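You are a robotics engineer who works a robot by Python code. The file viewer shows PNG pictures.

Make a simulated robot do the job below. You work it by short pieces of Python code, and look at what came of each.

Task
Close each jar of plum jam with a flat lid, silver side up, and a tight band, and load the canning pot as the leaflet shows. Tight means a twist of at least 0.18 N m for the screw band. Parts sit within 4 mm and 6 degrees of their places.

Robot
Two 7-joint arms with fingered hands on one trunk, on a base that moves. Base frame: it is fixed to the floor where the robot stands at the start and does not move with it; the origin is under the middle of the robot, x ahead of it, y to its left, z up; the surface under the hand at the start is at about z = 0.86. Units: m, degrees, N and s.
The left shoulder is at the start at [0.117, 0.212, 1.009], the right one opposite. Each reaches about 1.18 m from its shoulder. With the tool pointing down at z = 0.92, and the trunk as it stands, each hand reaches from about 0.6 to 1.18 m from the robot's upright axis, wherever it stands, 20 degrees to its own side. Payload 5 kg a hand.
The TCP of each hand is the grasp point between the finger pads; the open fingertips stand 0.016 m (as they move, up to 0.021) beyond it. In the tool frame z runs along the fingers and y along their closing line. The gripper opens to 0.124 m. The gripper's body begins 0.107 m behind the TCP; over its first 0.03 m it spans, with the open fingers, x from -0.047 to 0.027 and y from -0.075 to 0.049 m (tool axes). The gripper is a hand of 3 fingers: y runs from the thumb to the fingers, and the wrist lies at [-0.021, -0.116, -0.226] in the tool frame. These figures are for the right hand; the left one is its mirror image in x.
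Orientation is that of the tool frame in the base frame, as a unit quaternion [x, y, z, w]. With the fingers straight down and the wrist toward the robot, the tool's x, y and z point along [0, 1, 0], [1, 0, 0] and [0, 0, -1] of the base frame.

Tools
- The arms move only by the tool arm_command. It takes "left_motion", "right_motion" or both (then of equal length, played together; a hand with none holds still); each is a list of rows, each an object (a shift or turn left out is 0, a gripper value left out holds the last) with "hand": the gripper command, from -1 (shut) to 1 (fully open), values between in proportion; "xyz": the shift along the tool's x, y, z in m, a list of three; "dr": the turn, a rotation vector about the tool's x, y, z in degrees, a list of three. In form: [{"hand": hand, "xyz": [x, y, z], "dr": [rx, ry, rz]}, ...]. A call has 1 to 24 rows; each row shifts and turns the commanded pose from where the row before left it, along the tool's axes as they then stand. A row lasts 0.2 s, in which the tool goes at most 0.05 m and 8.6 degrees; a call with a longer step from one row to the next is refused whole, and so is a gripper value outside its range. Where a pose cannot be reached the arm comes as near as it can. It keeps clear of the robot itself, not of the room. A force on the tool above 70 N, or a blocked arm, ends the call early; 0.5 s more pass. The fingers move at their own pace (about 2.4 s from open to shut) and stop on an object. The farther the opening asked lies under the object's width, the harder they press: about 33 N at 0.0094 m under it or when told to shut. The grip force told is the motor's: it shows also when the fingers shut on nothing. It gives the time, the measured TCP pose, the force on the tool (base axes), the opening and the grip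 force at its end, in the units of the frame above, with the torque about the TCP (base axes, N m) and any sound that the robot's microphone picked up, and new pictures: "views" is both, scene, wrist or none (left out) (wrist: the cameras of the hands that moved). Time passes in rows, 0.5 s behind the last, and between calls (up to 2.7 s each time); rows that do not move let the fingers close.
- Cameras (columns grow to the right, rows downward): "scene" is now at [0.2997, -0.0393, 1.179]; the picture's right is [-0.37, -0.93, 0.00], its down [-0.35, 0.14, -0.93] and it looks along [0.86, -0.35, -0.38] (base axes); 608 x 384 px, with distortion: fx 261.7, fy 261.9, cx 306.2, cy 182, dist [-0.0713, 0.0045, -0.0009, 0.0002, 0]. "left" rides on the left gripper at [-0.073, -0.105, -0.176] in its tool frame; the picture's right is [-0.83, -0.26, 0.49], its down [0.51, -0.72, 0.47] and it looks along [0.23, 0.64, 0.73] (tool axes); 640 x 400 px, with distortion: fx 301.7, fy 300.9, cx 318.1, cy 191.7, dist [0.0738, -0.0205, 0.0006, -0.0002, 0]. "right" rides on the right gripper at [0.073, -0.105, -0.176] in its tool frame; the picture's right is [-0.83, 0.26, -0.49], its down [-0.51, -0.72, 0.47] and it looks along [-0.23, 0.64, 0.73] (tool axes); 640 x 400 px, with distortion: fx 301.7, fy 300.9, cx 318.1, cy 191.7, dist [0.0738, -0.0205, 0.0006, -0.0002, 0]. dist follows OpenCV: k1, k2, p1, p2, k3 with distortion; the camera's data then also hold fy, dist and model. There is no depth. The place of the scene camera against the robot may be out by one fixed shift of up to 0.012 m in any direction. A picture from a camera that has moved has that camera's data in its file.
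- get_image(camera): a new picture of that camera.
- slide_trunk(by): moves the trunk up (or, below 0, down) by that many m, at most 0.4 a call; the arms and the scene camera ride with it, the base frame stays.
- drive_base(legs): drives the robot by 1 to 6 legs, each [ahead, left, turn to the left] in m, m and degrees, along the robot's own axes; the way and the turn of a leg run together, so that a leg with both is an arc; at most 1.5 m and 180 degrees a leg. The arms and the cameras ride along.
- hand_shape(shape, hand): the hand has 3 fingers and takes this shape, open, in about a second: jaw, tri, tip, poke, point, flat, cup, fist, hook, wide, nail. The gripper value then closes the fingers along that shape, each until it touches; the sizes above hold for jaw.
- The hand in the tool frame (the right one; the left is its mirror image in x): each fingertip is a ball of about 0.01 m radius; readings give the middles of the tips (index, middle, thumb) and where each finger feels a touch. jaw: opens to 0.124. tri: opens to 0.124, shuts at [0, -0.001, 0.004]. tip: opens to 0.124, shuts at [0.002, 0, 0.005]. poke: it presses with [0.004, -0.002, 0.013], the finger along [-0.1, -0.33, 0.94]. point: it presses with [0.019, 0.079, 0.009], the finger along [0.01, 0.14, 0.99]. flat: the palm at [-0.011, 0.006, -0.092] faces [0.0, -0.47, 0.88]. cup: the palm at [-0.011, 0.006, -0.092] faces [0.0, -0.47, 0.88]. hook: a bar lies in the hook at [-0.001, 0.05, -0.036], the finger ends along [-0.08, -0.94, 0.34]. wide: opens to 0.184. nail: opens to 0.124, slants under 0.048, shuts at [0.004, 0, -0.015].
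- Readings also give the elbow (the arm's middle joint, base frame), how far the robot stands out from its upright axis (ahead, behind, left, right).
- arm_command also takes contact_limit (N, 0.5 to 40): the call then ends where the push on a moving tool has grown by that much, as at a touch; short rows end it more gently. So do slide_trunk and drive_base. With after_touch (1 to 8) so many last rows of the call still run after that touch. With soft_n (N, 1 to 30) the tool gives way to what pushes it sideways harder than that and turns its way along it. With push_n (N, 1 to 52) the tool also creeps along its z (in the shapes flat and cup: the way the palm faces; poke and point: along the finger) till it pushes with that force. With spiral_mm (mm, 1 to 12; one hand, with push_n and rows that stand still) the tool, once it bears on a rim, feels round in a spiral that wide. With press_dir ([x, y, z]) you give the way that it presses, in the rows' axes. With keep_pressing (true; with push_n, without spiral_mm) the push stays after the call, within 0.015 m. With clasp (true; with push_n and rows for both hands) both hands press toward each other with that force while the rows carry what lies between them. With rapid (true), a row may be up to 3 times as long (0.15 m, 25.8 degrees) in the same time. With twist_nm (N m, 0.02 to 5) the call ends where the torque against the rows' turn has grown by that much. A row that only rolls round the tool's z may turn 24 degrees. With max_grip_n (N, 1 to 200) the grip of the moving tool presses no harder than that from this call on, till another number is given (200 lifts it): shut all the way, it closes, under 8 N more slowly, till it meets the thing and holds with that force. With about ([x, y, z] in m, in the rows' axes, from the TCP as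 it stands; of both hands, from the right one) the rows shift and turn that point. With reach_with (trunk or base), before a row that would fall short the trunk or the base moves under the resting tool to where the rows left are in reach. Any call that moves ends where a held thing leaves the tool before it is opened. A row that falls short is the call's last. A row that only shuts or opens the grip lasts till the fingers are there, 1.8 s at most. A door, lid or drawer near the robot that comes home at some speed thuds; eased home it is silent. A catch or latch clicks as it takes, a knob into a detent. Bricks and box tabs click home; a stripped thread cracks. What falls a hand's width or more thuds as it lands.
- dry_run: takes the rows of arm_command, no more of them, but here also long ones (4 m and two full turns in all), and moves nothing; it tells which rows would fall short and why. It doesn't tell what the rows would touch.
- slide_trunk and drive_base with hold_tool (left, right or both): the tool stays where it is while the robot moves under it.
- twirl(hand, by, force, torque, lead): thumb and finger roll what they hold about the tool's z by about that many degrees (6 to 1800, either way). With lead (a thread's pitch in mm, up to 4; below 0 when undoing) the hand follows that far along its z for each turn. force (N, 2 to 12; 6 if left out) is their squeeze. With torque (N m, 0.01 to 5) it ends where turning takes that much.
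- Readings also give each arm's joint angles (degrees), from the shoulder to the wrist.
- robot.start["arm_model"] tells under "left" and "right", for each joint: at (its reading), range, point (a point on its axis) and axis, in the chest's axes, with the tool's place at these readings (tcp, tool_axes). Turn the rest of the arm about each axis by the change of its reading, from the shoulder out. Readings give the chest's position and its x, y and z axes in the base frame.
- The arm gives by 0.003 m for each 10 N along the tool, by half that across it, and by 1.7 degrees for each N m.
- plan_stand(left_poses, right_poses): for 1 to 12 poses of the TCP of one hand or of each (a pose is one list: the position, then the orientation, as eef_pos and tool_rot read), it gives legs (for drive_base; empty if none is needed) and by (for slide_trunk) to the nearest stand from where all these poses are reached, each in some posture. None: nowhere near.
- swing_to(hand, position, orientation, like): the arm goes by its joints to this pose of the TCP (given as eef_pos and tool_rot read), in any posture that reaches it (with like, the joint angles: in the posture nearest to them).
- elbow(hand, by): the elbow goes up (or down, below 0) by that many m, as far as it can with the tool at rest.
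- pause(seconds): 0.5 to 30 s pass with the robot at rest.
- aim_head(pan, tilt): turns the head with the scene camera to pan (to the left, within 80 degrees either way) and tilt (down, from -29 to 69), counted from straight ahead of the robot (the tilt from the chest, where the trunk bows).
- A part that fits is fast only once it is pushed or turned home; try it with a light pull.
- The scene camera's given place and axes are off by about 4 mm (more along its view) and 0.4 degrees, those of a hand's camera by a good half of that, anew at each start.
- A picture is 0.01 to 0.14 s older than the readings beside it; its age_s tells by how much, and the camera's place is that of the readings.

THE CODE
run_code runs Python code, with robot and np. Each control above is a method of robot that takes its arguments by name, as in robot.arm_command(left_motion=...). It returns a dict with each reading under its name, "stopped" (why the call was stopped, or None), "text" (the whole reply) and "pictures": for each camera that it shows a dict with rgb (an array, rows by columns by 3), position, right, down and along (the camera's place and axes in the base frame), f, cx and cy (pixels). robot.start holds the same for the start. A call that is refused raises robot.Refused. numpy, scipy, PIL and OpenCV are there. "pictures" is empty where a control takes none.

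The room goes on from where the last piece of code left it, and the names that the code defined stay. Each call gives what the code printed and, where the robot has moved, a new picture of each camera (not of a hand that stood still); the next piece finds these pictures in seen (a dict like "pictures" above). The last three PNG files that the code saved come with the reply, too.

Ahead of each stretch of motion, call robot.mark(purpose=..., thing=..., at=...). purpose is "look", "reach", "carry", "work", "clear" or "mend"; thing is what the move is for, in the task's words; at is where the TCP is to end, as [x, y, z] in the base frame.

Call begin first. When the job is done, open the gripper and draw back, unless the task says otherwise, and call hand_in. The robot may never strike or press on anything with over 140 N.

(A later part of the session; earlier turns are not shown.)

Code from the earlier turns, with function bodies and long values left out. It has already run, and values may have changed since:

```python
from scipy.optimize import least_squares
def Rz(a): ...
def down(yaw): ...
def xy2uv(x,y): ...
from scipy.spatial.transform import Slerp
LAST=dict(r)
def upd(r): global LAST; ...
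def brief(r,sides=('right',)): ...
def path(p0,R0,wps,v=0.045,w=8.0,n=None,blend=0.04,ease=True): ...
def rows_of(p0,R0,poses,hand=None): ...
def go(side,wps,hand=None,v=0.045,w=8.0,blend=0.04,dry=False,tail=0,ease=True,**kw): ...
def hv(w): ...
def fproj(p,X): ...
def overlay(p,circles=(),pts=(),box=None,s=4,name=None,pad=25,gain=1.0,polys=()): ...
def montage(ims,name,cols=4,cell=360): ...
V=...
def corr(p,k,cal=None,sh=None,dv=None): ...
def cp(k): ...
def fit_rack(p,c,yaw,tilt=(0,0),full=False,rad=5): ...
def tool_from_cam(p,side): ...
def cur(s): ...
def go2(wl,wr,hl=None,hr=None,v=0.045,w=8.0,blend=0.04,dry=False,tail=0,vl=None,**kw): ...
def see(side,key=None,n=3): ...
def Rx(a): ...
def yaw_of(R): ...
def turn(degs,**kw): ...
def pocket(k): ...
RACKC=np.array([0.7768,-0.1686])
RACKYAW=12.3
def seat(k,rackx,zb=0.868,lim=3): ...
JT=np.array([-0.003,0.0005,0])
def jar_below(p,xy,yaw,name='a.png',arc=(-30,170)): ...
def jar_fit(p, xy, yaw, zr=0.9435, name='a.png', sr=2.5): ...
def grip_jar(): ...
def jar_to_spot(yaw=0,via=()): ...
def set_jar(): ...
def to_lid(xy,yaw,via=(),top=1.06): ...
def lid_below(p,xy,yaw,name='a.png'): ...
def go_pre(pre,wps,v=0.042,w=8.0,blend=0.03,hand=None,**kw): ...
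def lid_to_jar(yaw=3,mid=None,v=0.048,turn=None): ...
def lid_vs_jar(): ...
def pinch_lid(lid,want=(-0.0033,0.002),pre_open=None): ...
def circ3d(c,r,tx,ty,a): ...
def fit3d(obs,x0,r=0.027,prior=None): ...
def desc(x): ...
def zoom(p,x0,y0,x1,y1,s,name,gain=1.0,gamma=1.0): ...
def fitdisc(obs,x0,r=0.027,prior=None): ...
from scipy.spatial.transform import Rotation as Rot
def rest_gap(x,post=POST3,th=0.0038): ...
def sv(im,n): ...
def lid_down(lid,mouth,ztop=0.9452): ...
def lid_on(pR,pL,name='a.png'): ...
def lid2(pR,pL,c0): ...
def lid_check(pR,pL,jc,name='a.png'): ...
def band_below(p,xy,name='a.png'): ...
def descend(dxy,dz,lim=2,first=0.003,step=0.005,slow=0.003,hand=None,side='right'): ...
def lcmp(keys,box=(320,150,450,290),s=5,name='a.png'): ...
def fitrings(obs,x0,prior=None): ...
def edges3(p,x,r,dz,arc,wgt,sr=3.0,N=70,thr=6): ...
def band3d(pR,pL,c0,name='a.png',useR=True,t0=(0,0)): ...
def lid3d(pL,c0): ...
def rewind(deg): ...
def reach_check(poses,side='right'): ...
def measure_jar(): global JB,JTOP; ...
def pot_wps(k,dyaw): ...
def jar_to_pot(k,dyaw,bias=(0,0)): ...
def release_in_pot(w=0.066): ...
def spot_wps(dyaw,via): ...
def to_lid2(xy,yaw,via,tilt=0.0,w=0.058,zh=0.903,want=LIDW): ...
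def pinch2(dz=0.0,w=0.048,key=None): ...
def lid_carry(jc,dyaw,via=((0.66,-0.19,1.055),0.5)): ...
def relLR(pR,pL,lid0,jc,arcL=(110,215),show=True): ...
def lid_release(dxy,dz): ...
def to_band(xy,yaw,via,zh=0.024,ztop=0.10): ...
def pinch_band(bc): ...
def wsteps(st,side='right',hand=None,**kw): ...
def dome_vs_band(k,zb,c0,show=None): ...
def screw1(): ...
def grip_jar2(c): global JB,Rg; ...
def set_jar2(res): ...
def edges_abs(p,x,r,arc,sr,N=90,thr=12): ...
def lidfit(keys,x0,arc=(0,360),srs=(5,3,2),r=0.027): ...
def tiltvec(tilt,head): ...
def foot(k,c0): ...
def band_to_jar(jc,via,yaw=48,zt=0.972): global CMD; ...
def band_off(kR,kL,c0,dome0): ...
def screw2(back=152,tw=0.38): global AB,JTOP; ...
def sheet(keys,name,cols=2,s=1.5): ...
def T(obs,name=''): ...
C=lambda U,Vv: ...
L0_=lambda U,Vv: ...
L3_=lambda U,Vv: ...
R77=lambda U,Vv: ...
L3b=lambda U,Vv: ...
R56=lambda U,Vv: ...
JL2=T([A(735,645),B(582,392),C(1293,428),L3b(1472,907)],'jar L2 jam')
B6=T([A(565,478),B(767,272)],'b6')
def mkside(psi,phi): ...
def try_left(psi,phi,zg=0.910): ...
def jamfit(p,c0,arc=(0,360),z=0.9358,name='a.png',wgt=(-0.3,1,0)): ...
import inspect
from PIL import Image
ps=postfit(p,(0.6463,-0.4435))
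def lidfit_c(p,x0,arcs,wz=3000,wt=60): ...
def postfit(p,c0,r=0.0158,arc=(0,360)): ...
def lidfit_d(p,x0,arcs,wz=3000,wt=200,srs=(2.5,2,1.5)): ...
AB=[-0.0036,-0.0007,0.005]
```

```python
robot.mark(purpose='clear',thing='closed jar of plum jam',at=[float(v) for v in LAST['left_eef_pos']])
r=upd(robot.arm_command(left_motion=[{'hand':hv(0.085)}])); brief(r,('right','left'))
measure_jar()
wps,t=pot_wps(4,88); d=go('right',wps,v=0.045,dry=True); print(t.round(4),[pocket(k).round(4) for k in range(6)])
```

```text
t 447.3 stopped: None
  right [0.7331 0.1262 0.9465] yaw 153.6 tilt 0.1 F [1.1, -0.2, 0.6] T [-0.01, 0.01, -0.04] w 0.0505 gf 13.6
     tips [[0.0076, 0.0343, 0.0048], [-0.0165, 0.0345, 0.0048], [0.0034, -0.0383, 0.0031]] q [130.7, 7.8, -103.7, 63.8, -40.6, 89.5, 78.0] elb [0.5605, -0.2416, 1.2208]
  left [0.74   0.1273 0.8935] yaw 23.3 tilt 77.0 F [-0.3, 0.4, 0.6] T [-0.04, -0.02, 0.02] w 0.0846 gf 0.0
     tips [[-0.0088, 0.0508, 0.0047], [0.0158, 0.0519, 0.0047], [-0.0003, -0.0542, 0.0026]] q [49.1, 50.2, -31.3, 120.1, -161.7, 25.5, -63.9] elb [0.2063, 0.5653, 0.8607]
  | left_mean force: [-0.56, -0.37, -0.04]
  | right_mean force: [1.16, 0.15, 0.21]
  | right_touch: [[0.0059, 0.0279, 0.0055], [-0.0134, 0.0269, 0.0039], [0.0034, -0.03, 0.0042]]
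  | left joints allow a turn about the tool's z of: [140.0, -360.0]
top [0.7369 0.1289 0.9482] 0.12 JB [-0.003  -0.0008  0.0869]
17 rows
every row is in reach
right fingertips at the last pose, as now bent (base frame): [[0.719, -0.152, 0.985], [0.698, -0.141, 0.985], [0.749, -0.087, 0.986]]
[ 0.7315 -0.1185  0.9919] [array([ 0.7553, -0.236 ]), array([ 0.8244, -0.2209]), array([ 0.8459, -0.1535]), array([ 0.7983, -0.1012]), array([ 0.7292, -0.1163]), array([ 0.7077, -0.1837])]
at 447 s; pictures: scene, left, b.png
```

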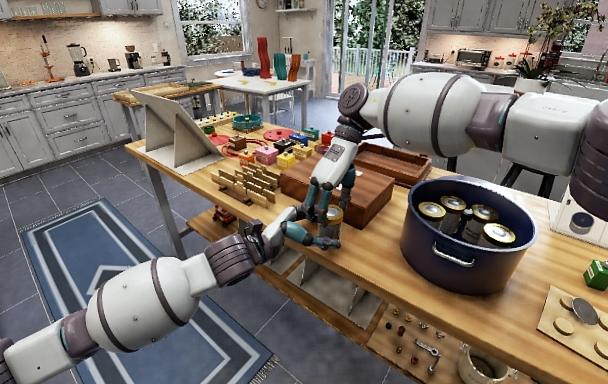

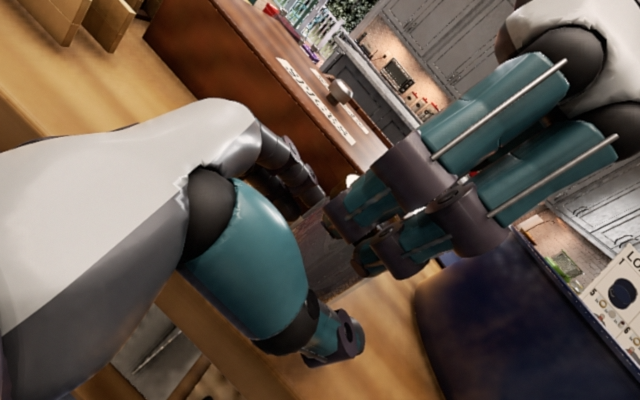

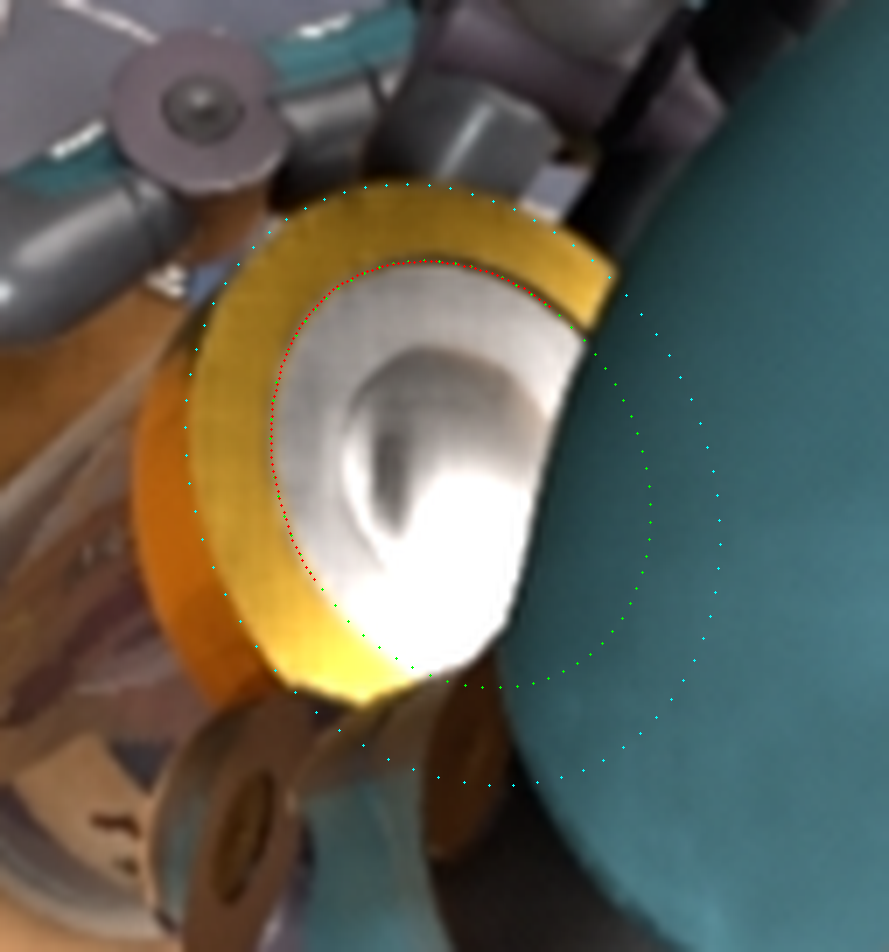

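```python
r=jar_to_pot(4,88)
pR=see('right','R117')
out=fit_rack(pR,(*RACKC,0.874),RACKYAW,rad=5); print(np.round(out[0],4))
```

```text
20 rows
t 451.8 stopped: None
  right [ 0.7298 -0.1178  0.9877] yaw -118.4 tilt 0.2 F [0.8, 0.3, -3.1] T [-0.04, -0.01, -0.01] w 0.0505 gf 14.7
     tips [[0.0076, 0.0343, 0.0048], [-0.0155, 0.034, 0.0054], [-0.0001, -0.0381, 0.0036]] q [150.9, 18.1, -125.2, 88.0, -63.6, 104.8, -5.8] elb [0.5025, -0.3338, 1.3611]
  | right_touch: [[0.0056, 0.0279, 0.0045], [-0.0129, 0.0282, 0.0046], [-0.0006, -0.0298, 0.0027]]
  | right joints allow a turn about the tool's z of: [180.0, -160.0]
bottom [ 0.7282 -0.1153  0.9018] pocket [ 0.7292 -0.1163]
[ 0.778  -0.1686  0.874   0.      0.      0.2119  0.017 ]
at 452 s; pictures: scene, right
```

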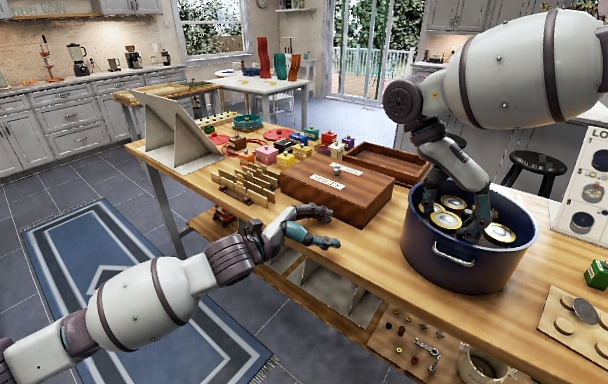

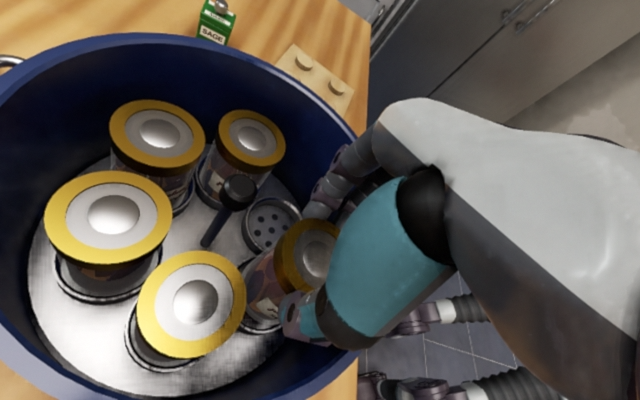

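```python
r=seat(4,out[0])
```

```text
shift [ 0.0018 -0.001   0.    ]
STOPPED stopped in row 8 (right hand): the force on the tool changed by as much as was asked; the commanded pose now lies on the row's line, as far along as the tool got
t 454.1 stopped: stopped in row 8 (right hand): the force on the tool changed by as much as was asked; the commanded pose now lies on the row's line, as far along as the tool got
  right [ 0.7315 -0.1182  0.9587] yaw -118.4 tilt 0.1 F [0.1, -0.5, -1.9] T [-0.01, 0.01, 0.01] w 0.0496 gf 14.6
     tips [[0.0088, 0.0349, 0.0045], [-0.0155, 0.034, 0.0054], [0.0001, -0.0381, 0.0039]] q [148.6, 18.1, -125.6, 88.1, -65.2, 103.2, -5.1] elb [0.5124, -0.3329, 1.3449]
  | right_touch: [[0.0057, 0.0273, 0.0047], [-0.0136, 0.0286, 0.0047], [-0.0008, -0.0302, 0.0027]]
  | right joints allow a turn about the tool's z of: [180.0, -160.0]
  | stopped in row 8 (right hand): the force on the tool changed by as much as was asked; the commanded pose now lies on the row's line, as far along as the tool got
bottom [ 0.7292 -0.1167  0.8724] [ 0.7293 -0.1162  0.8721] [ 0.7305 -0.1162]
at 454 s; pictures: scene, right
```

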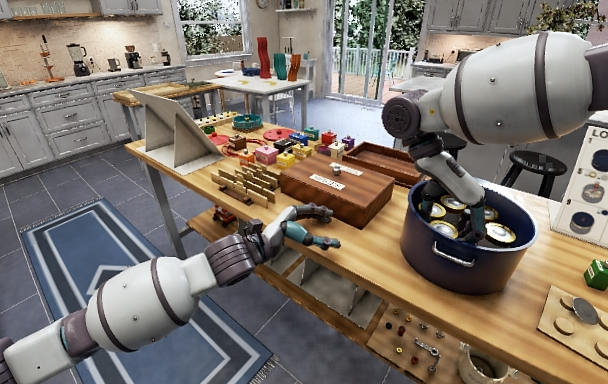

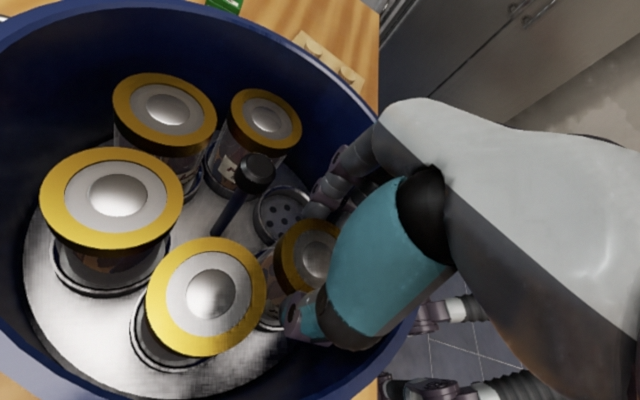

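```python
r=release_in_pot()
print(JL2,B6,xy2uv(np.array(JL2[:2])),xy2uv(np.array(B6[:2])))
print(r['text'])
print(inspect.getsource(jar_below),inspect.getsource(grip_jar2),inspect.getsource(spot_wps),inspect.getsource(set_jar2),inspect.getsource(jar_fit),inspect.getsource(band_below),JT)
```

```text
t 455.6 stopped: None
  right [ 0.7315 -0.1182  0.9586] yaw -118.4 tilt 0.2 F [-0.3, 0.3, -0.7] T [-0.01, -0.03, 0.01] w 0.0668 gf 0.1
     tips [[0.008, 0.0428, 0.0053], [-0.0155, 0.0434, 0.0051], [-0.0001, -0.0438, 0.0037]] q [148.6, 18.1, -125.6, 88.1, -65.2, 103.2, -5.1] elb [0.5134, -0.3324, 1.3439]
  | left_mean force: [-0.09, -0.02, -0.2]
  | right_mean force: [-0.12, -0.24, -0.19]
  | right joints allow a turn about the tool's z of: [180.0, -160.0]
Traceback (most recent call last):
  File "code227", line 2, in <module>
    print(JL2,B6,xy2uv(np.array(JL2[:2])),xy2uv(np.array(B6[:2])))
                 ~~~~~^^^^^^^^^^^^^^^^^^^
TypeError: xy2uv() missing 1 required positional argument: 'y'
at 456 s; pictures: scene, right
```

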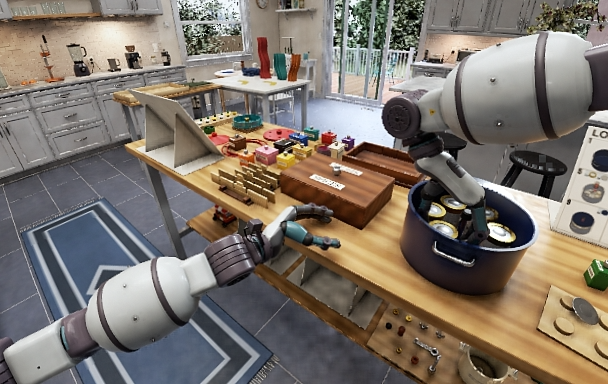

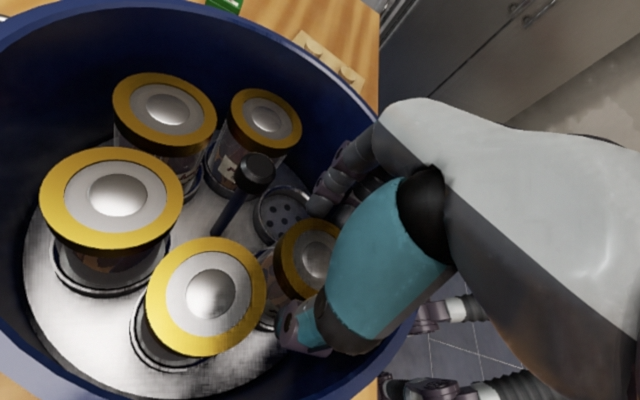

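```python
print(JL2,B6,xy2uv(*JL2[:2]),xy2uv(*B6[:2]))
print(r['text'])
print(JT); print(list(V.keys()))
```

```text
[1.12183677 0.24610987 0.93711264] [1.27206372 0.29759361 0.87684378] [0.98679966 0.58763445] [1.11309561 0.68390513]
clock: 455.6
left_eef_pos: [0.7416, 0.1281, 0.8923]
left_tool_rot: [0.43, 0.654, -0.342, 0.52]
left_wrist_force: [0.1, -0.7, -0.1]
left_mean force: [-0.09, -0.02, -0.2]
left_wrist_torque: [0.02, 0.01, 0.0]
left_gripper_width: 0.0843
left_gripper_force: 0.1
left_shape: jaw
left_fingertips: [[-0.0088, 0.0508, 0.0047], [0.0158, 0.0519, 0.0047], [-0.0003, -0.0542, 0.0026]]
left_joint angles: [49.2, 50.2, -31.3, 120.1, -161.6, 25.6, -63.9]
left_elbow: [0.2083, 0.5675, 0.8631]
right_eef_pos: [0.7315, -0.1182, 0.9586]
right_tool_rot: [0.97, -0.245, 0.0, -0.002]
right_wrist_force: [-0.3, 0.3, -0.7]
right_mean force: [-0.12, -0.24, -0.19]
right_wrist_torque: [-0.01, -0.03, 0.01]
right_gripper_width: 0.0668
right_gripper_force: 0.1
right_shape: jaw
right_fingertips: [[0.008, 0.0428, 0.0053], [-0.0155, 0.0434, 0.0051], [-0.0001, -0.0438, 0.0037]]
right_joint angles: [148.6, 18.1, -125.6, 88.1, -65.2, 103.2, -5.1]
right_elbow: [0.5134, -0.3324, 1.3439]
right joints allow a turn about the tool's z of: [180.0, -160.0]
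trunk travel left (down, up): [-0.352, 0.212]
robot x, y, heading: [-0.002, 0.003, 0.0]
stands out: [0.872, 0.284, 0.664, 0.426]
chest position: [0.0701, -0.0005, 1.169]
chest axes: [[0.8438, 0.0, -0.5367], [0.0, 1.0, 0.0], [0.5367, 0.0, 0.8438]]
head pan, tilt: [18.0, 30.1]
[-0.003   0.0005  0.    ]
['R0', 'R2', 'R3', 'R4', 'R5', 'L0', 'L2', 'L3', 'C0', 'C1', 'C2', 'C3', 'C5', 'R6', 'C6', 'R7', 'R8', 'R9', 'C9', 'R10', 'R11', 'R12', 'L12', 'C12', 'R13', 'L13', 'R14', 'L14', 'R15', 'L15', 'R16', 'L16', 'R17', 'R18', 'R19', 'R20', 'C20', 'R21', 'R22', 'R23', 'R24', 'L24', 'R25', 'L25', 'R26', 'L26', 'R27', 'L27', 'R28', 'R29', 'R30', 'L30', 'R31', 'L31', 'R32', 'L32', 'R33', 'L33', 'R34', 'L34', 'L35', 'L36', 'L37', 'R38', 'L38', 'L39', 'R40', 'R41', 'R42', 'R43', 'R44', 'R45', 'R46', 'C46', 'R47', 'R48', 'C48', 'R49', 'C49', 'R50', 'C50', 'R51', 'R52', 'R53', 'R54', 'L54', 'R55', 'L55', 'R56', 'L56', 'R57', 'L57', 'R58', 'L58', 'R59', 'L59', 'R60', 'L60', 'R61', 'L61', 'R62', 'C62', 'R63', 'C63', 'R64', 'L65', 'R65', 'L66', 'R66', 'R67', 'R68', 'R69', 'R70', 'R71', 'L71', 'R72', 'L72', 'R73', 'L73', 'R74', 'L74', 'R75', 'L75', 'R76', 'L76', 'R77', 'L77', 'R78', 'R79', 'R80', 'L81', 'R81', 'R82', 'R83', 'R84', 'R85', 'R86', 'R87', 'L87', 'R88', 'L88', 'R89', 'L89', 'R90', 'L90', 'R91', 'L91', 'R92', 'L92', 'R93', 'L93', 'R94', 'C95', 'R96', 'L97', 'L100', 'R100', 'S100', 'L101', 'L102', 'L103', 'S103', 'L104', 'L105', 'L106', 'R101', 'R102', 'R103', 'R104', 'S104', 'R105', 'R106', 'R107', 'R108', 'L108', 'R109', 'L109', 'L110', 'R110', 'R111', 'R112', 'R113', 'L113', 'R114', 'L114', 'R115', 'L115', 'R116', 'L116', 'R117']
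at 456 s; pictures: none, as the robot has not moved
```

```python
best=[]
for k in V:
    try:
        p=cp(k) if k[0] in 'RLC' else corr(V[k],'C')
        d=np.array(B6)-p['position']; 
        if d@np.array(p['along'])<=0: continue
        uv=fproj(p,np.array([B6]))[0]
        if 10<uv[0]<p['rgb'].shape[1]-10 and 10<uv[1]<p['rgb'].shape[0]-10 and np.degrees(np.arccos(d@np.array(p['along'])/np.linalg.norm(d)))<55: best.append((round(np.linalg.norm(d),2),k,uv.round(0).tolist(),round(np.degrees(np.arcsin(-d[2]/np.linalg.norm(d))))))
    except Exception as e: pass
best.sort(); print(best[:16])
ims=[]
for _,k,uv,_2 in best[:4]:
    p=cp(k); u0=int(np.clip(uv[0]-90,0,640-180)); v0=int(np.clip(uv[1]-70,0,400-140))
    ims.append(overlay(p,circles=[(np.array(B6),0.03),(np.array(JL2),0.024)],box=(u0,v0,u0+180,v0+140),s=4,gain=1.1))
montage(ims,'a.png',2,720)
am=robot.start['arm_model']; print({s:[(j['range'],np.round(j['point'],3).tolist()) for j in (am[s]['joints'] if 'joints' in am[s] else [])] for s in ('left',)}, am['left'].keys())
```

```text
[(np.float64(0.69), 'L13', [264.0, 34.0], 11), (np.float64(0.69), 'L14', [265.0, 35.0], 11), (np.float64(0.69), 'L15', [265.0, 35.0], 11), (np.float64(0.69), 'L16', [265.0, 35.0], 11), (np.float64(0.7), 'L104', [265.0, 24.0], 17), (np.float64(0.7), 'L106', [260.0, 26.0], 10), (np.float64(0.7), 'L108', [260.0, 26.0], 10), (np.float64(0.7), 'L109', [260.0, 26.0], 10), (np.float64(0.7), 'L110', [260.0, 26.0], 10), (np.float64(0.7), 'L113', [260.0, 26.0], 10), (np.float64(0.7), 'L114', [260.0, 26.0], 10), (np.float64(0.7), 'L115', [260.0, 26.0], 10), (np.float64(0.7), 'L116', [260.0, 26.0], 10), (np.float64(0.7), 'L81', [261.0, 27.0], 11), (np.float64(0.7), 'L87', [261.0, 27.0], 11), (np.float64(0.7), 'L88', [261.0, 27.0], 11)]
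{'left': []} dict_keys(['at', 'range', 'point', 'axis', 'slides', 'tcp', 'tool_axes'])
at 456 s; pictures: a.png
```

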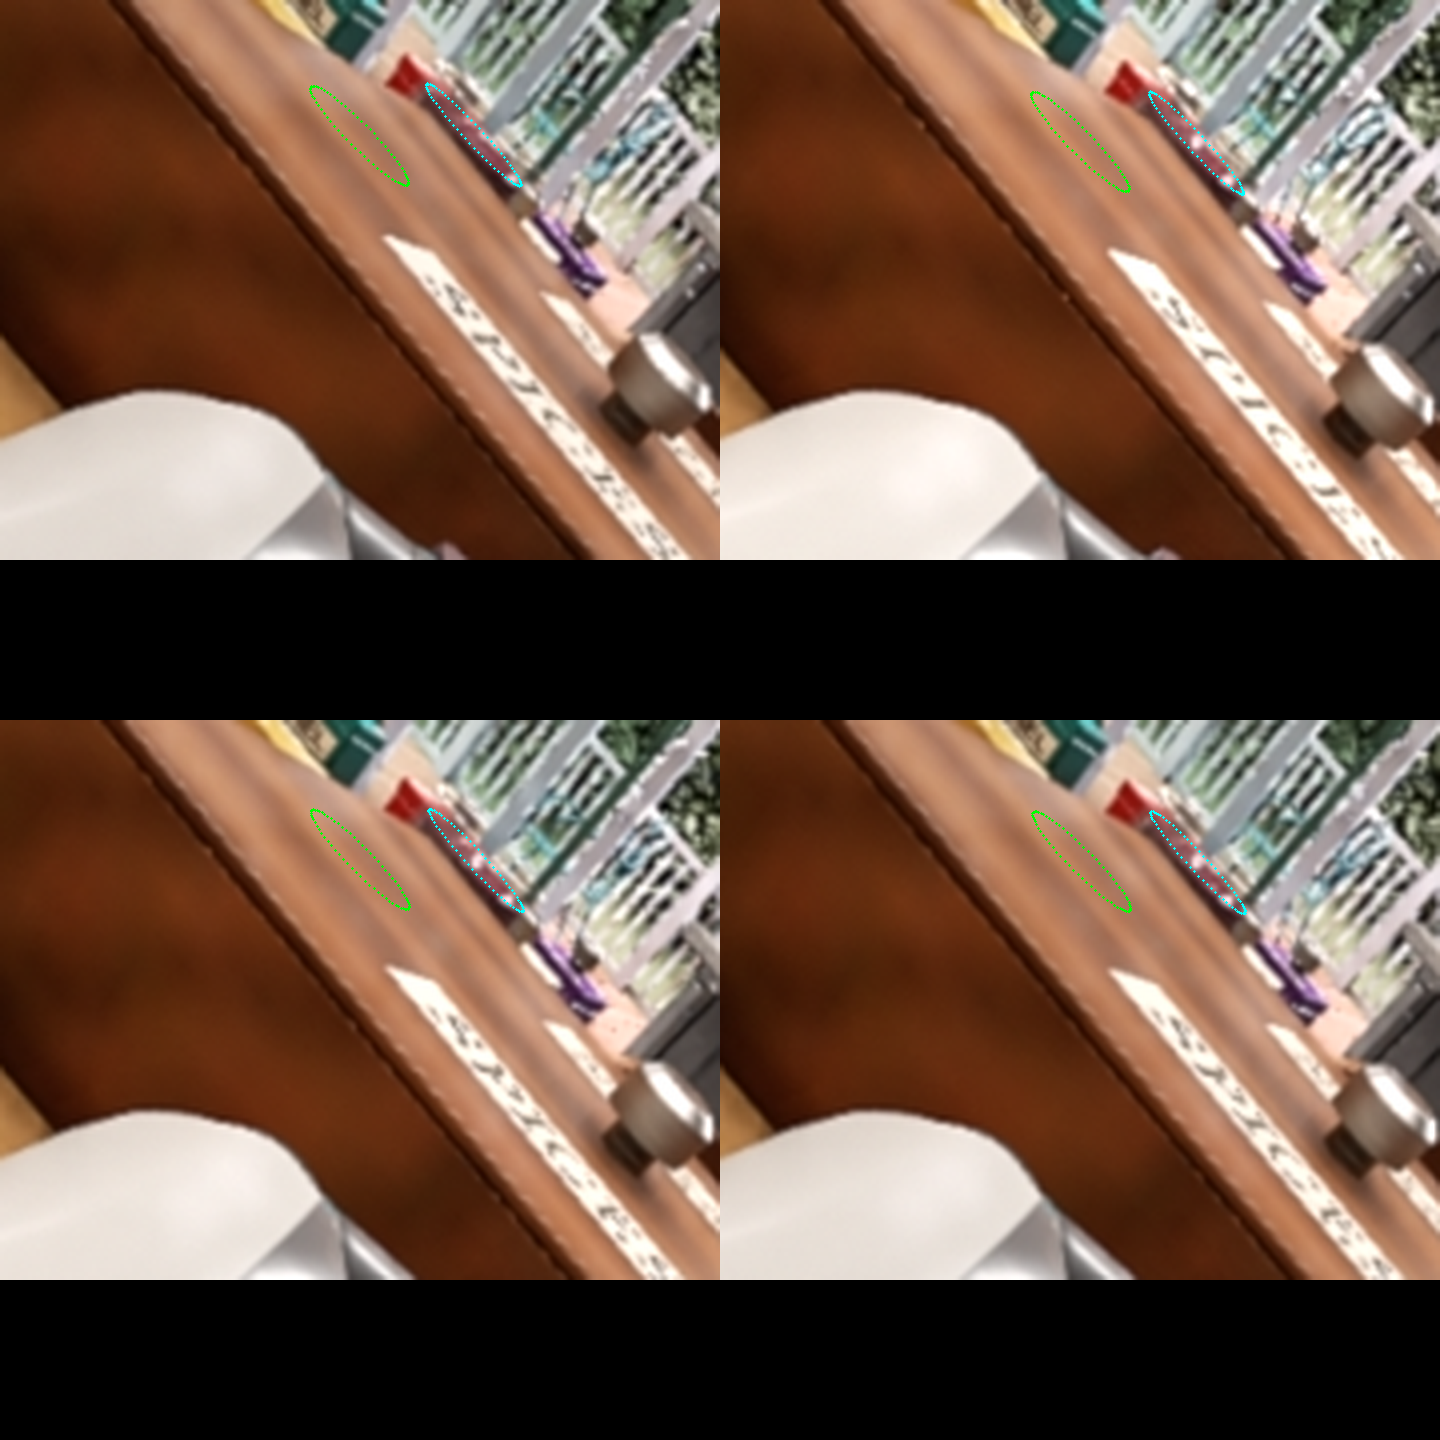

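```python
b2=sorted(best,key=lambda x:-x[3]); print([(x[1],x[3],float(x[0])) for x in b2[:20]])
ims=[]
for _,k,uv,_2 in b2[:6]:
    p=cp(k); u0=int(np.clip(uv[0]-60,0,p['rgb'].shape[1]-120)); v0=int(np.clip(uv[1]-45,0,p['rgb'].shape[0]-90))
    ims.append(overlay(p,circles=[(np.array(B6),0.03),(np.array(JL2),0.024)],box=(u0,v0,u0+120,v0+90),s=5,gain=1.1))
montage(ims,'a.png',3,600)
print(np.round(am['left']['range']),np.round(am['left']['point'],3))
def pose7(p,R): return list(map(float,p))+Rot.from_matrix(R).as_quat().tolist()
for yr in (45,65,-65):
    s=robot.plan_stand(left_poses=[pose7([B6[0],B6[1],0.876],down(-73)),pose7([B6[0],B6[1],1.03],down(-73))],right_poses=[pose7([JL2[0],JL2[1],0.94],down(yr)),pose7([JL2[0],JL2[1],1.08],down(yr))]); print(yr,s['text'] if isinstance(s,dict) else s)
```

```text
[('L2', 50, 0.98), ('L3', 43, 0.88), ('R2', 39, 1.24), ('L0', 36, 0.78), ('C2', 29, 1.29), ('C3', 27, 1.3), ('R24', 23, 0.71), ('C95', 23, 1.15), ('S100', 23, 1.15), ('S103', 23, 1.15), ('S104', 23, 1.15), ('R74', 22, 0.73), ('R90', 22, 0.73), ('R113', 22, 0.74), ('R30', 22, 0.74), ('R56', 22, 0.74), ('R78', 22, 0.77), ('R115', 21, 0.73), ('R31', 21, 0.73), ('R57', 21, 0.73)]
[[ -66.  170.]
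 [ -23.  147.]
 [-147.  147.]
 [   2.  144.]
 [-164.  164.]
 [-115.  115.]
 [-172.  172.]] [[0.02  0.128 0.   ]
 [0.02  0.212 0.   ]
 [0.094 0.298 0.087]
 [0.264 0.477 0.317]
 [0.254 0.394 0.436]
 [0.195 0.178 0.636]
 [0.248 0.178 0.624]]
45 legs: [[0.45, 0.075, 0.0]]
by: 0.0
65 legs: [[0.45, 0.075, 0.0]]
by: 0.0
-65 legs: [[0.45, 0.075, 0.0]]
by: 0.0
at 456 s; pictures: scene, a.png
```

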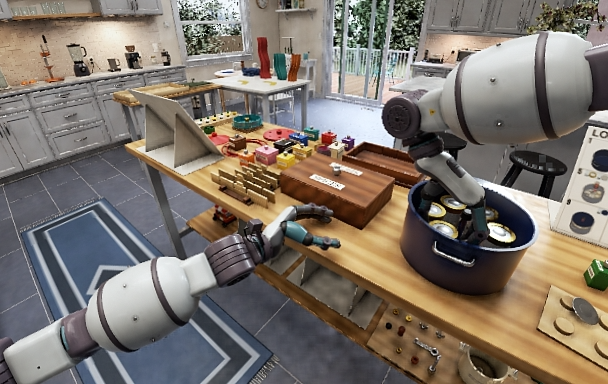

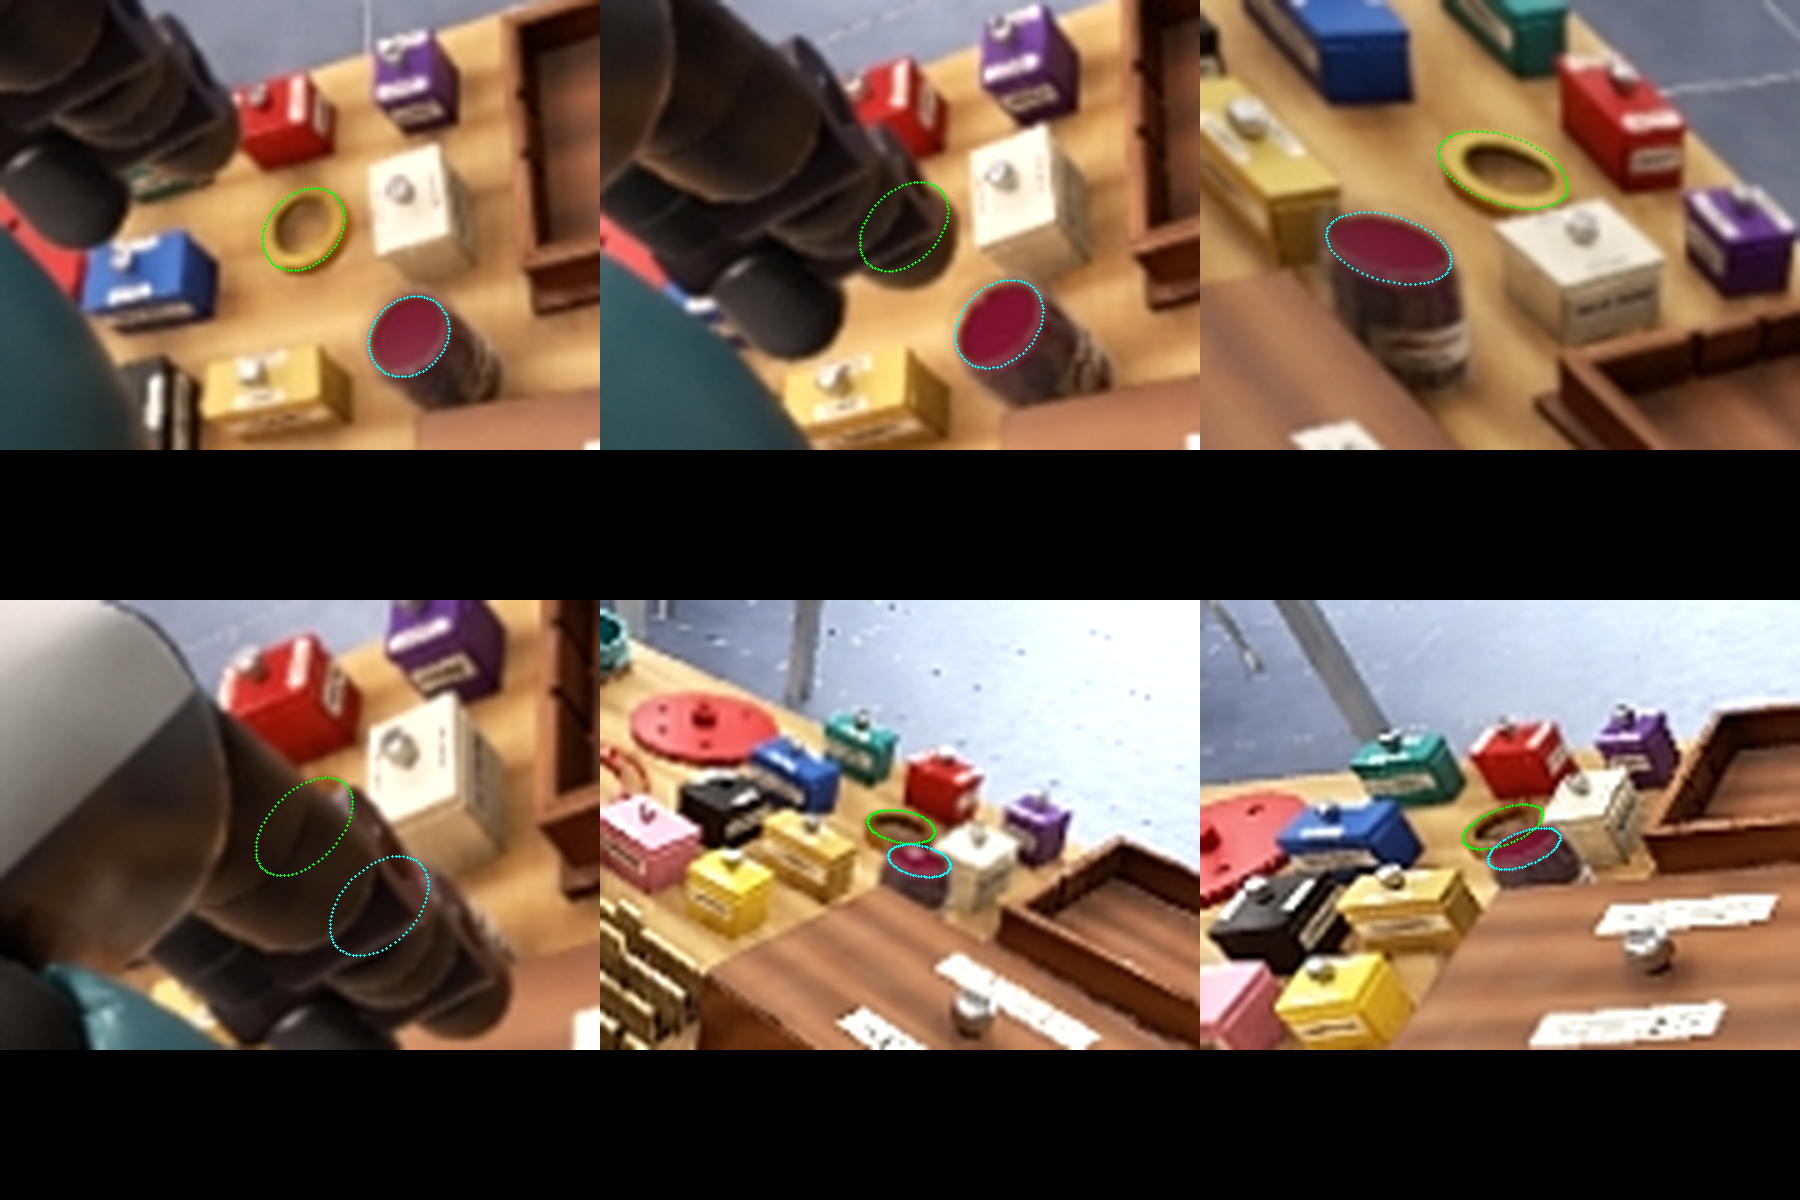

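```python
ST=(0.285,0.185,-12.0)
def rel(p,R,st=None):
    st=st or ST; Q=Rz(-st[2]); return Q@(np.array(p,float)-[st[0],st[1],0]),Q@R
pl,Rl=cur('left'); pr,Rr=cur('right')
# left
YL=-73
Lw=rel([1.25,0.375,1.06],down(YL)); Lh=rel([B6[0],B6[1],0.98],down(YL)); Lg=rel([B6[0],B6[1],0.876],down(YL))
print('left rel',Lw[0].round(3),Lg[0].round(3),'angle',np.degrees(Rot.from_matrix(Rl.T@Lw[1]).magnitude()))
sl=Slerp([0,1],Rot.from_matrix([Rl,Lw[1]]))
wl=[(pl+[-0.01,0.015,0.10],sl(0.12).as_matrix()),(np.array([0.82,0.28,1.06]),sl(0.55).as_matrix()),Lw]
poses=path(pl,Rl,wl+[Lh,Lg],0.07,12,blend=0.04); d=robot.dry_run(left_motion=rows_of(pl,Rl,poses)); print(len(poses),d['text'])
# right
YR=80; y0=yaw_of(Rr)
Rw=rel([JL2[0],JL2[1],1.05],down(YR)); Rg_=rel([JL2[0],JL2[1],0.9415],down(YR)); dy=(YR-ST[2]-360)-y0; print('right rel',Rw[0].round(3),dy)
wr=[(pr+[0,0,0.125],Rr),(np.array([0.77,0.03,1.10]),down(y0+dy*0.5)),Rw]
poses=path(pr,Rr,wr+[Rg_],0.07,12,blend=0.03); d=robot.dry_run(right_motion=rows_of(pr,Rr,poses)); print(len(poses),d['text'])
```

```text
left rel [0.904 0.386 1.06 ] [0.942 0.315 0.876] angle 109.18075155217892
14 left hand would fall short: row 7, 8, 9, 10, 11, 12, 13, 14 (row 7: joint 7 at its end (1 is at the shoulder); short by 0.031 m and 11.0 degrees; another posture of the arm reaches the last pose; with reach_with the robot looks for a place from which the rows are in reach)
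left fingertips at the last pose, as now bent (base frame): [[0.959, 0.266, 0.872], [0.98, 0.276, 0.872], [0.915, 0.361, 0.874]]
right rel [0.806 0.234 1.05 ] -149.5720532081017
17 every row is in reach
right fingertips at the last pose, as now bent (base frame): [[0.795, 0.275, 0.935], [0.819, 0.277, 0.935], [0.806, 0.189, 0.936]]
at 456 s; pictures: scene
```

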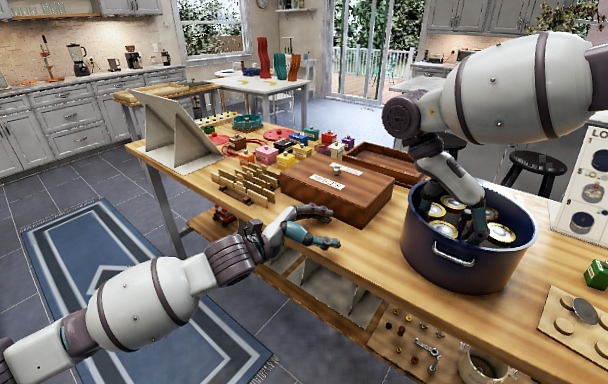

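```python
def FK(side,q,ch=None):
    m=am[side]; R=np.eye(3); t=np.zeros(3); pts=[]
    for i in range(7):
        a=np.array(m['axis'][i],float); a/=np.linalg.norm(a); P=np.array(m['point'][i],float)
        pts.append(R@P+t)
        Q=Rot.from_rotvec(a*np.radians(q[i]-m['at'][i])).as_matrix()
        t=R@(P-Q@P)+t; R=R@Q
    C=np.array(LAST['chest axes']).T; c=np.array(LAST['chest position'])
    return C@(R@np.array(m['tcp'])+t)+c, C@R@np.array(m['tool_axes']).T, [C@p+c for p in pts]
q0=np.array(LAST['left_joint angles']); pf,Rf,pts=FK('left',q0); print(pf.round(4),pl.round(4),np.degrees(Rot.from_matrix(Rf.T@Rl).magnitude()),am['left']['at'],am['right']['at'])
def IK(side,p,R,qi,w=0.0005,qref=None):
    lo,hi=np.array(am[side]['range']).T; qref=qi if qref is None else qref
    def f(q):
        a,b,_=FK(side,q); return np.r_[(a-p)*1000,np.degrees(Rot.from_matrix(b.T@R).as_rotvec())*3,(q-qref)*w*20]
    s=least_squares(f,np.clip(qi,lo+2.1,hi-2.1),bounds=(lo+2,hi-2)); return s.x,np.linalg.norm(s.fun[:6])
rng=np.random.default_rng(0)
for name,(P_,R_) in (('grasp',Lg),('wait',Lw),('spot-73',(np.array([0.74,0.126,0.96]),down(-73))),('spot-50',(np.array([0.74,0.126,0.96]),down(-50)))):
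    print(name)
    for qi in ([90,40,-70,70,-160,-40,-60],[120,40,-100,70,-130,-40,0],[120,40,-100,70,-50,50,160],[60,40,-40,70,20,-40,120],[60,40,-40,70,-100,40,-160],[120,40,-100,70,120,-50,-20]):
        q,e=IK('left',P_,R_,np.array(qi,float)); 
        if e<2: print('  ',q.round(0),'elbow',FK('left',q)[2][3].round(2))
```

```text
[0.7419 0.1268 0.8924] [0.7424 0.1287 0.8928] 0.13263937084785576 [139.4, 37.09, -54.02, 97.65, -110.36, 109.94, -130.0] [142.08, 62.3, -44.9, 112.6, -92.31, 115.16, -134.73]
grasp
   [122.  41. -97.  56. -55.  60. 123.] elbow [0.47 0.5  1.15]
   [ 95.  31. -31.  56.  74. -85. -52.] elbow [0.48 0.44 0.99]
   [120.  41. -94.  56. 122. -61. -56.] elbow [0.47 0.5  1.14]
wait
   [135.  47. -96.  58. -55.  74. 127.] elbow [0.43 0.54 1.23]
   [106.  36. -28.  58.  77. -99. -49.] elbow [0.48 0.48 1.08]
   [133.  48. -93.  58. 122. -75. -53.] elbow [0.43 0.54 1.22]
spot-73
   [ 132.   50. -100.  101.  -67.   53.  151.] elbow [0.42 0.56 1.21]
   [ 89.  38. -38. 101.  83. -88. -24.] elbow [0.43 0.49 0.97]
   [130.  51. -97. 101. 112. -54. -29.] elbow [0.42 0.56 1.2 ]
spot-50
   [ 92.  44. -46. 109.  73. -80.   2.] elbow [0.41 0.52 1.  ]
   [ 133.   53. -101.  109.   92.  -49.    7.] elbow [0.4  0.57 1.21]
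at 456 s; pictures: none, as the robot has not moved
```

```python
p=cp('R113'); Pl,Rl_=tool_from_cam(V['L113'],'left')
import cv2
# rectify onto the plane through the left hand's upper finger (tool x=-0.009)
ys=np.linspace(0.10,-0.10,800); zs=np.linspace(-0.14,0.03,680)
Y,Z=np.meshgrid(ys,zs,indexing='ij')
def rect(xp):
    X=Pl+(Rl_@np.stack([np.full(Y.size,xp),Y.ravel(),Z.ravel()])).T
    uv=fproj(p,X).reshape(*Y.shape,2).astype(np.float32)
    im=cv2.remap(p['rgb'],uv[...,0],uv[...,1],cv2.INTER_CUBIC).copy()
    for y in np.arange(-0.1,0.101,0.02):
        r_=int((0.1-y)/0.2*799); cv2.line(im,(0,r_),(679,r_),(0,255,0),1); cv2.putText(im,'%.2f'%y,(2,max(r_-2,12)),0,0.45,(255,255,0),1)
    for z in np.arange(-0.14,0.031,0.02):
        c_=int((z+0.14)/0.17*679); cv2.line(im,(c_,0),(c_,799),(0,255,0),1); cv2.putText(im,'%.2f'%z,(c_+2,795),0,0.45,(255,255,0),1)
    return im
Image.fromarray(np.hstack([rect(-0.009),rect(0.0)])).save('a.png')
qg,_=IK('left',*Lg,np.array([122,41,-97,56,-55,60,123.])); qw,_=IK('left',*Lw,qg)
for s in np.linspace(0,1,7):
    a_,b_,_=FK('left',q0+(qw-q0)*s); print(a_.round(2),'z',b_[:,2].round(2),'y',b_[:,1].round(2))
```

```text
[0.74 0.13 0.89] z [ 0.38 -0.9  -0.23] y [ 0.92  0.39 -0.  ]
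[0.83 0.15 0.87] z [ 0.51 -0.86 -0.  ] y [ 0.64  0.38 -0.66]
[0.9  0.19 0.84] z [ 0.78 -0.63 -0.  ] y [ 0.1   0.13 -0.99]
[0.94 0.25 0.83] z [ 0.93 -0.28 -0.25] y [-0.33 -0.29 -0.9 ]
[0.95 0.31 0.86] z [ 0.79  0.06 -0.61] y [-0.37 -0.74 -0.56]
[0.93 0.36 0.93] z [ 0.41  0.19 -0.89] y [-0.02 -0.98 -0.21]
[0.9  0.39 1.06] z [-0. -0. -1.] y [ 0.48 -0.87  0.  ]
at 456 s; pictures: a.png
```

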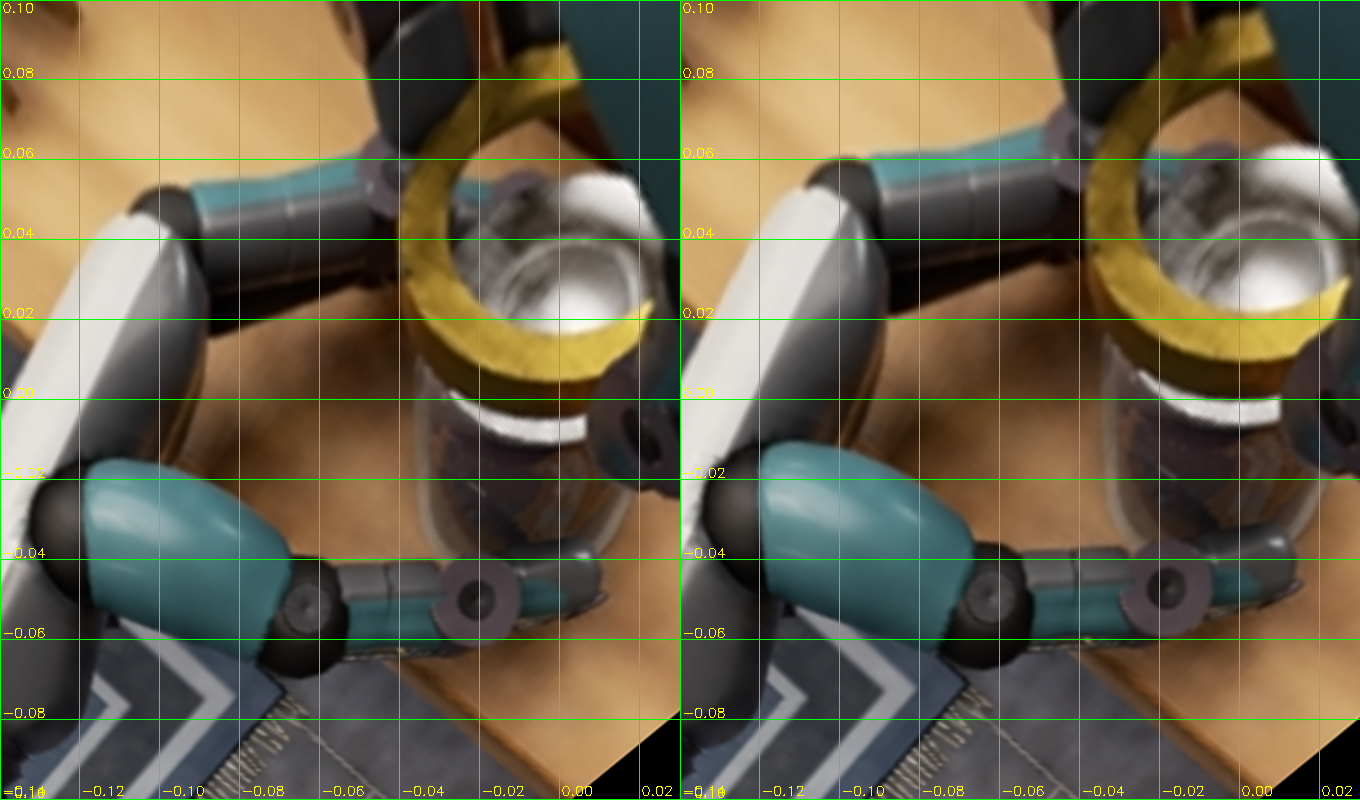

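```python
YL=-71
Lw=rel([1.25,0.375,1.06],down(YL)); Lh=rel([B6[0],B6[1],0.98],down(YL)); Lg=rel([B6[0],B6[1],0.876],down(YL))
qw,_=IK('left',*Lw,np.array([130,45,-92,58,-57,74,127.]))
Rs=[FK('left',q0+(qw-q0)*s)[1] for s in (0.2,0.4,0.6,0.8)]
wl=[(pl+[-0.012,0.02,0.09],Rl),(np.array([0.76,0.19,1.055]),Rs[0]),(np.array([0.82,0.245,1.07]),Rs[1]),(np.array([0.87,0.30,1.07]),Rs[2]),(np.array([0.895,0.35,1.065]),Rs[3]),Lw]
poses=path(pl,Rl,wl,0.045,8.3,blend=0.04); print(len(poses))
q=q0.copy()
for i,(a_,b_) in enumerate(poses):
    q,e=IK('left',a_,b_,q,w=0.002)
    if i%3==0 or i==len(poses)-1: print(i,q.round(0),round(e,1))
ps=path(pl,Rl,wl+[Lh,Lg],0.07,11,blend=0.04); d=robot.dry_run(left_motion=rows_of(pl,Rl,ps)); print(len(ps),d['text'])
```

```text
35
0 [  50.   52.  -31.  122. -160.   27.  -63.] 0.0
3 [  56.   56.  -26.  127. -147.   38.  -53.] 0.0
6 [  59.   54.  -22.  127. -135.   50.  -38.] 0.0
9 [  64.   51.  -19.  125. -127.   63.  -21.] 0.0
12 [  69.   47.  -18.  121. -123.   75.   -2.] 0.0
15 [  75.   43.  -17.  114. -119.   85.   17.] 0.0
18 [  81.   38.  -16.  107. -119.   94.   37.] 0.0
21 [  86.   34.  -15.   98. -119.  101.   55.] 0.0
24 [  91.   31.  -14.   89. -120.  106.   74.] 0.0
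27 [  95.   28.  -12.   79. -122.  109.   91.] 0.0
30 [  98.   26.   -8.   69. -124.  110.  108.] 0.0
33 [ 101.   25.   -4.   60. -127.  110.  125.] 0.0
34 [ 102.   25.   -4.   59. -127.  110.  128.] 0.0
Traceback (most recent call last):
  File "code234", line 11, in <module>
    ps=path(pl,Rl,wl+[Lh,Lg],0.07,11,blend=0.04); d=robot.dry_run(left_motion=rows_of(pl,Rl,ps)); print(len(ps),d['text'])
                                                    ~~~~~~~~~~~~~^^^^^^^^^^^^^^^^^^^^^^^^^^^^^^^
Refused: the rows must be a list of 1 to 24 entries
at 456 s; pictures: none, as the robot has not moved
```

```python
ps=path(pl,Rl,wl+[Lh,Lg],0.09,15,blend=0.04); print(len(ps)); d=robot.dry_run(left_motion=rows_of(pl,Rl,ps)); print(d['text'])
# shorter variants of the turn
def angle_len(ws):
    R_=[Rl]+[w[1] for w in ws]; return sum(np.degrees(Rot.from_matrix(R_[i].T@R_[i+1]).magnitude()) for i in range(len(ws)))
print(angle_len(wl))
rv=Rot.from_matrix(Rl.T@Lw[1]).as_rotvec(); an=np.linalg.norm(rv); rvl=-rv/an*(2*np.pi-an); print(np.degrees(2*np.pi-an), (Rl@rvl/np.linalg.norm(rvl)).round(2))
for s in (0.2,0.4,0.6,0.8):
    b_=Rl@Rot.from_rotvec(rvl*s).as_matrix(); print('z',b_[:,2].round(2),'y',b_[:,1].round(2))
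```

```text
22
every row is in reach
left fingertips at the last pose, as now bent (base frame): [[0.96, 0.266, 0.871], [0.981, 0.278, 0.872], [0.913, 0.361, 0.874]]
261.18874003384843
252.10122433372507 [-0.73  0.24  0.64]
z [ 0.81 -0.56  0.15] y [ 0.54  0.65 -0.53]
z [0.99 0.07 0.11] y [ 0.08  0.34 -0.94]
z [ 0.79  0.54 -0.29] y [-0.13 -0.32 -0.94]
z [ 0.35  0.51 -0.78] y [ 0.06 -0.85 -0.52]
at 456 s; pictures: scene
```

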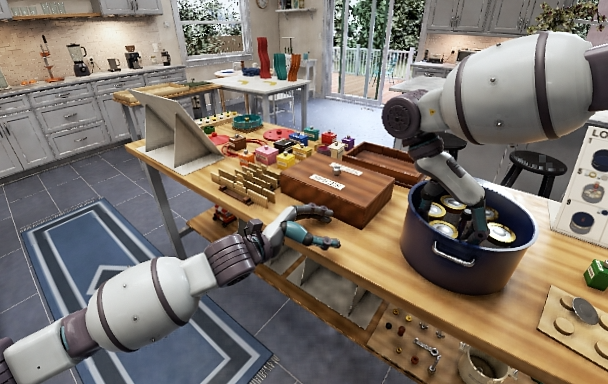

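```python
pl,Rl=cur('left'); pr,Rr=cur('right'); y0=yaw_of(Rr)
Rw=rel([1.110,0.215,1.065],down(YR)); dy=(YR-ST[2]-360)-y0
wr=[(pr+[0,0,0.125],Rr),(np.array([0.76,0.02,1.10]),down(y0+dy*0.5)),Rw]
robot.mark(purpose='reach',thing='last jar of plum jam and last screw band',at=[float(JL2[0]),float(JL2[1]),0.9415])
r=go2(wl,wr,hl={8:hv(0.067)},hr=None,v=0.045,w=8.4,blend=0.03); brief(r,('left','right'))
print([l for l in r['text'].split('\n') if l.startswith(('stands','robot','chest pos'))])
```

```text
t 464.0 stopped: None
  left [0.9023 0.3853 1.063 ] yaw -59.1 tilt 0.2 F [0.8, 0.1, 0.4] T [-0.02, -0.01, 0.01] w 0.0663 gf 0.0
     tips [[-0.0076, 0.0427, 0.0053], [0.0152, 0.043, 0.0053], [-0.0004, -0.0444, 0.0038]] q [103.9, 32.8, -20.5, 58.6, -110.4, 102.5, 132.4] elb [0.4859, 0.4624, 1.0614]
  right [0.8    0.1993 1.0633] yaw 91.9 tilt 0.3 F [0.3, -0.8, -0.2] T [-0.03, 0.01, -0.02] w 0.0669 gf 0.1
     tips [[0.008, 0.0428, 0.0053], [-0.0145, 0.043, 0.005], [-0.0001, -0.0438, 0.0037]] q [147.5, 6.5, -117.3, 66.5, -28.1, 54.3, 127.2] elb [0.5266, -0.2333, 1.3445]
  | left joints allow a turn about the tool's z of: [40.0, -40.0]
  | right joints allow a turn about the tool's z of: [40.0, -60.0]
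['robot x, y, heading: [-0.002, 0.003, 0.0]', 'stands out: [0.971, 0.284, 0.593, 0.329]', 'chest position: [0.0684, -0.0004, 1.169]']
at 464 s; pictures: scene, right, left
```

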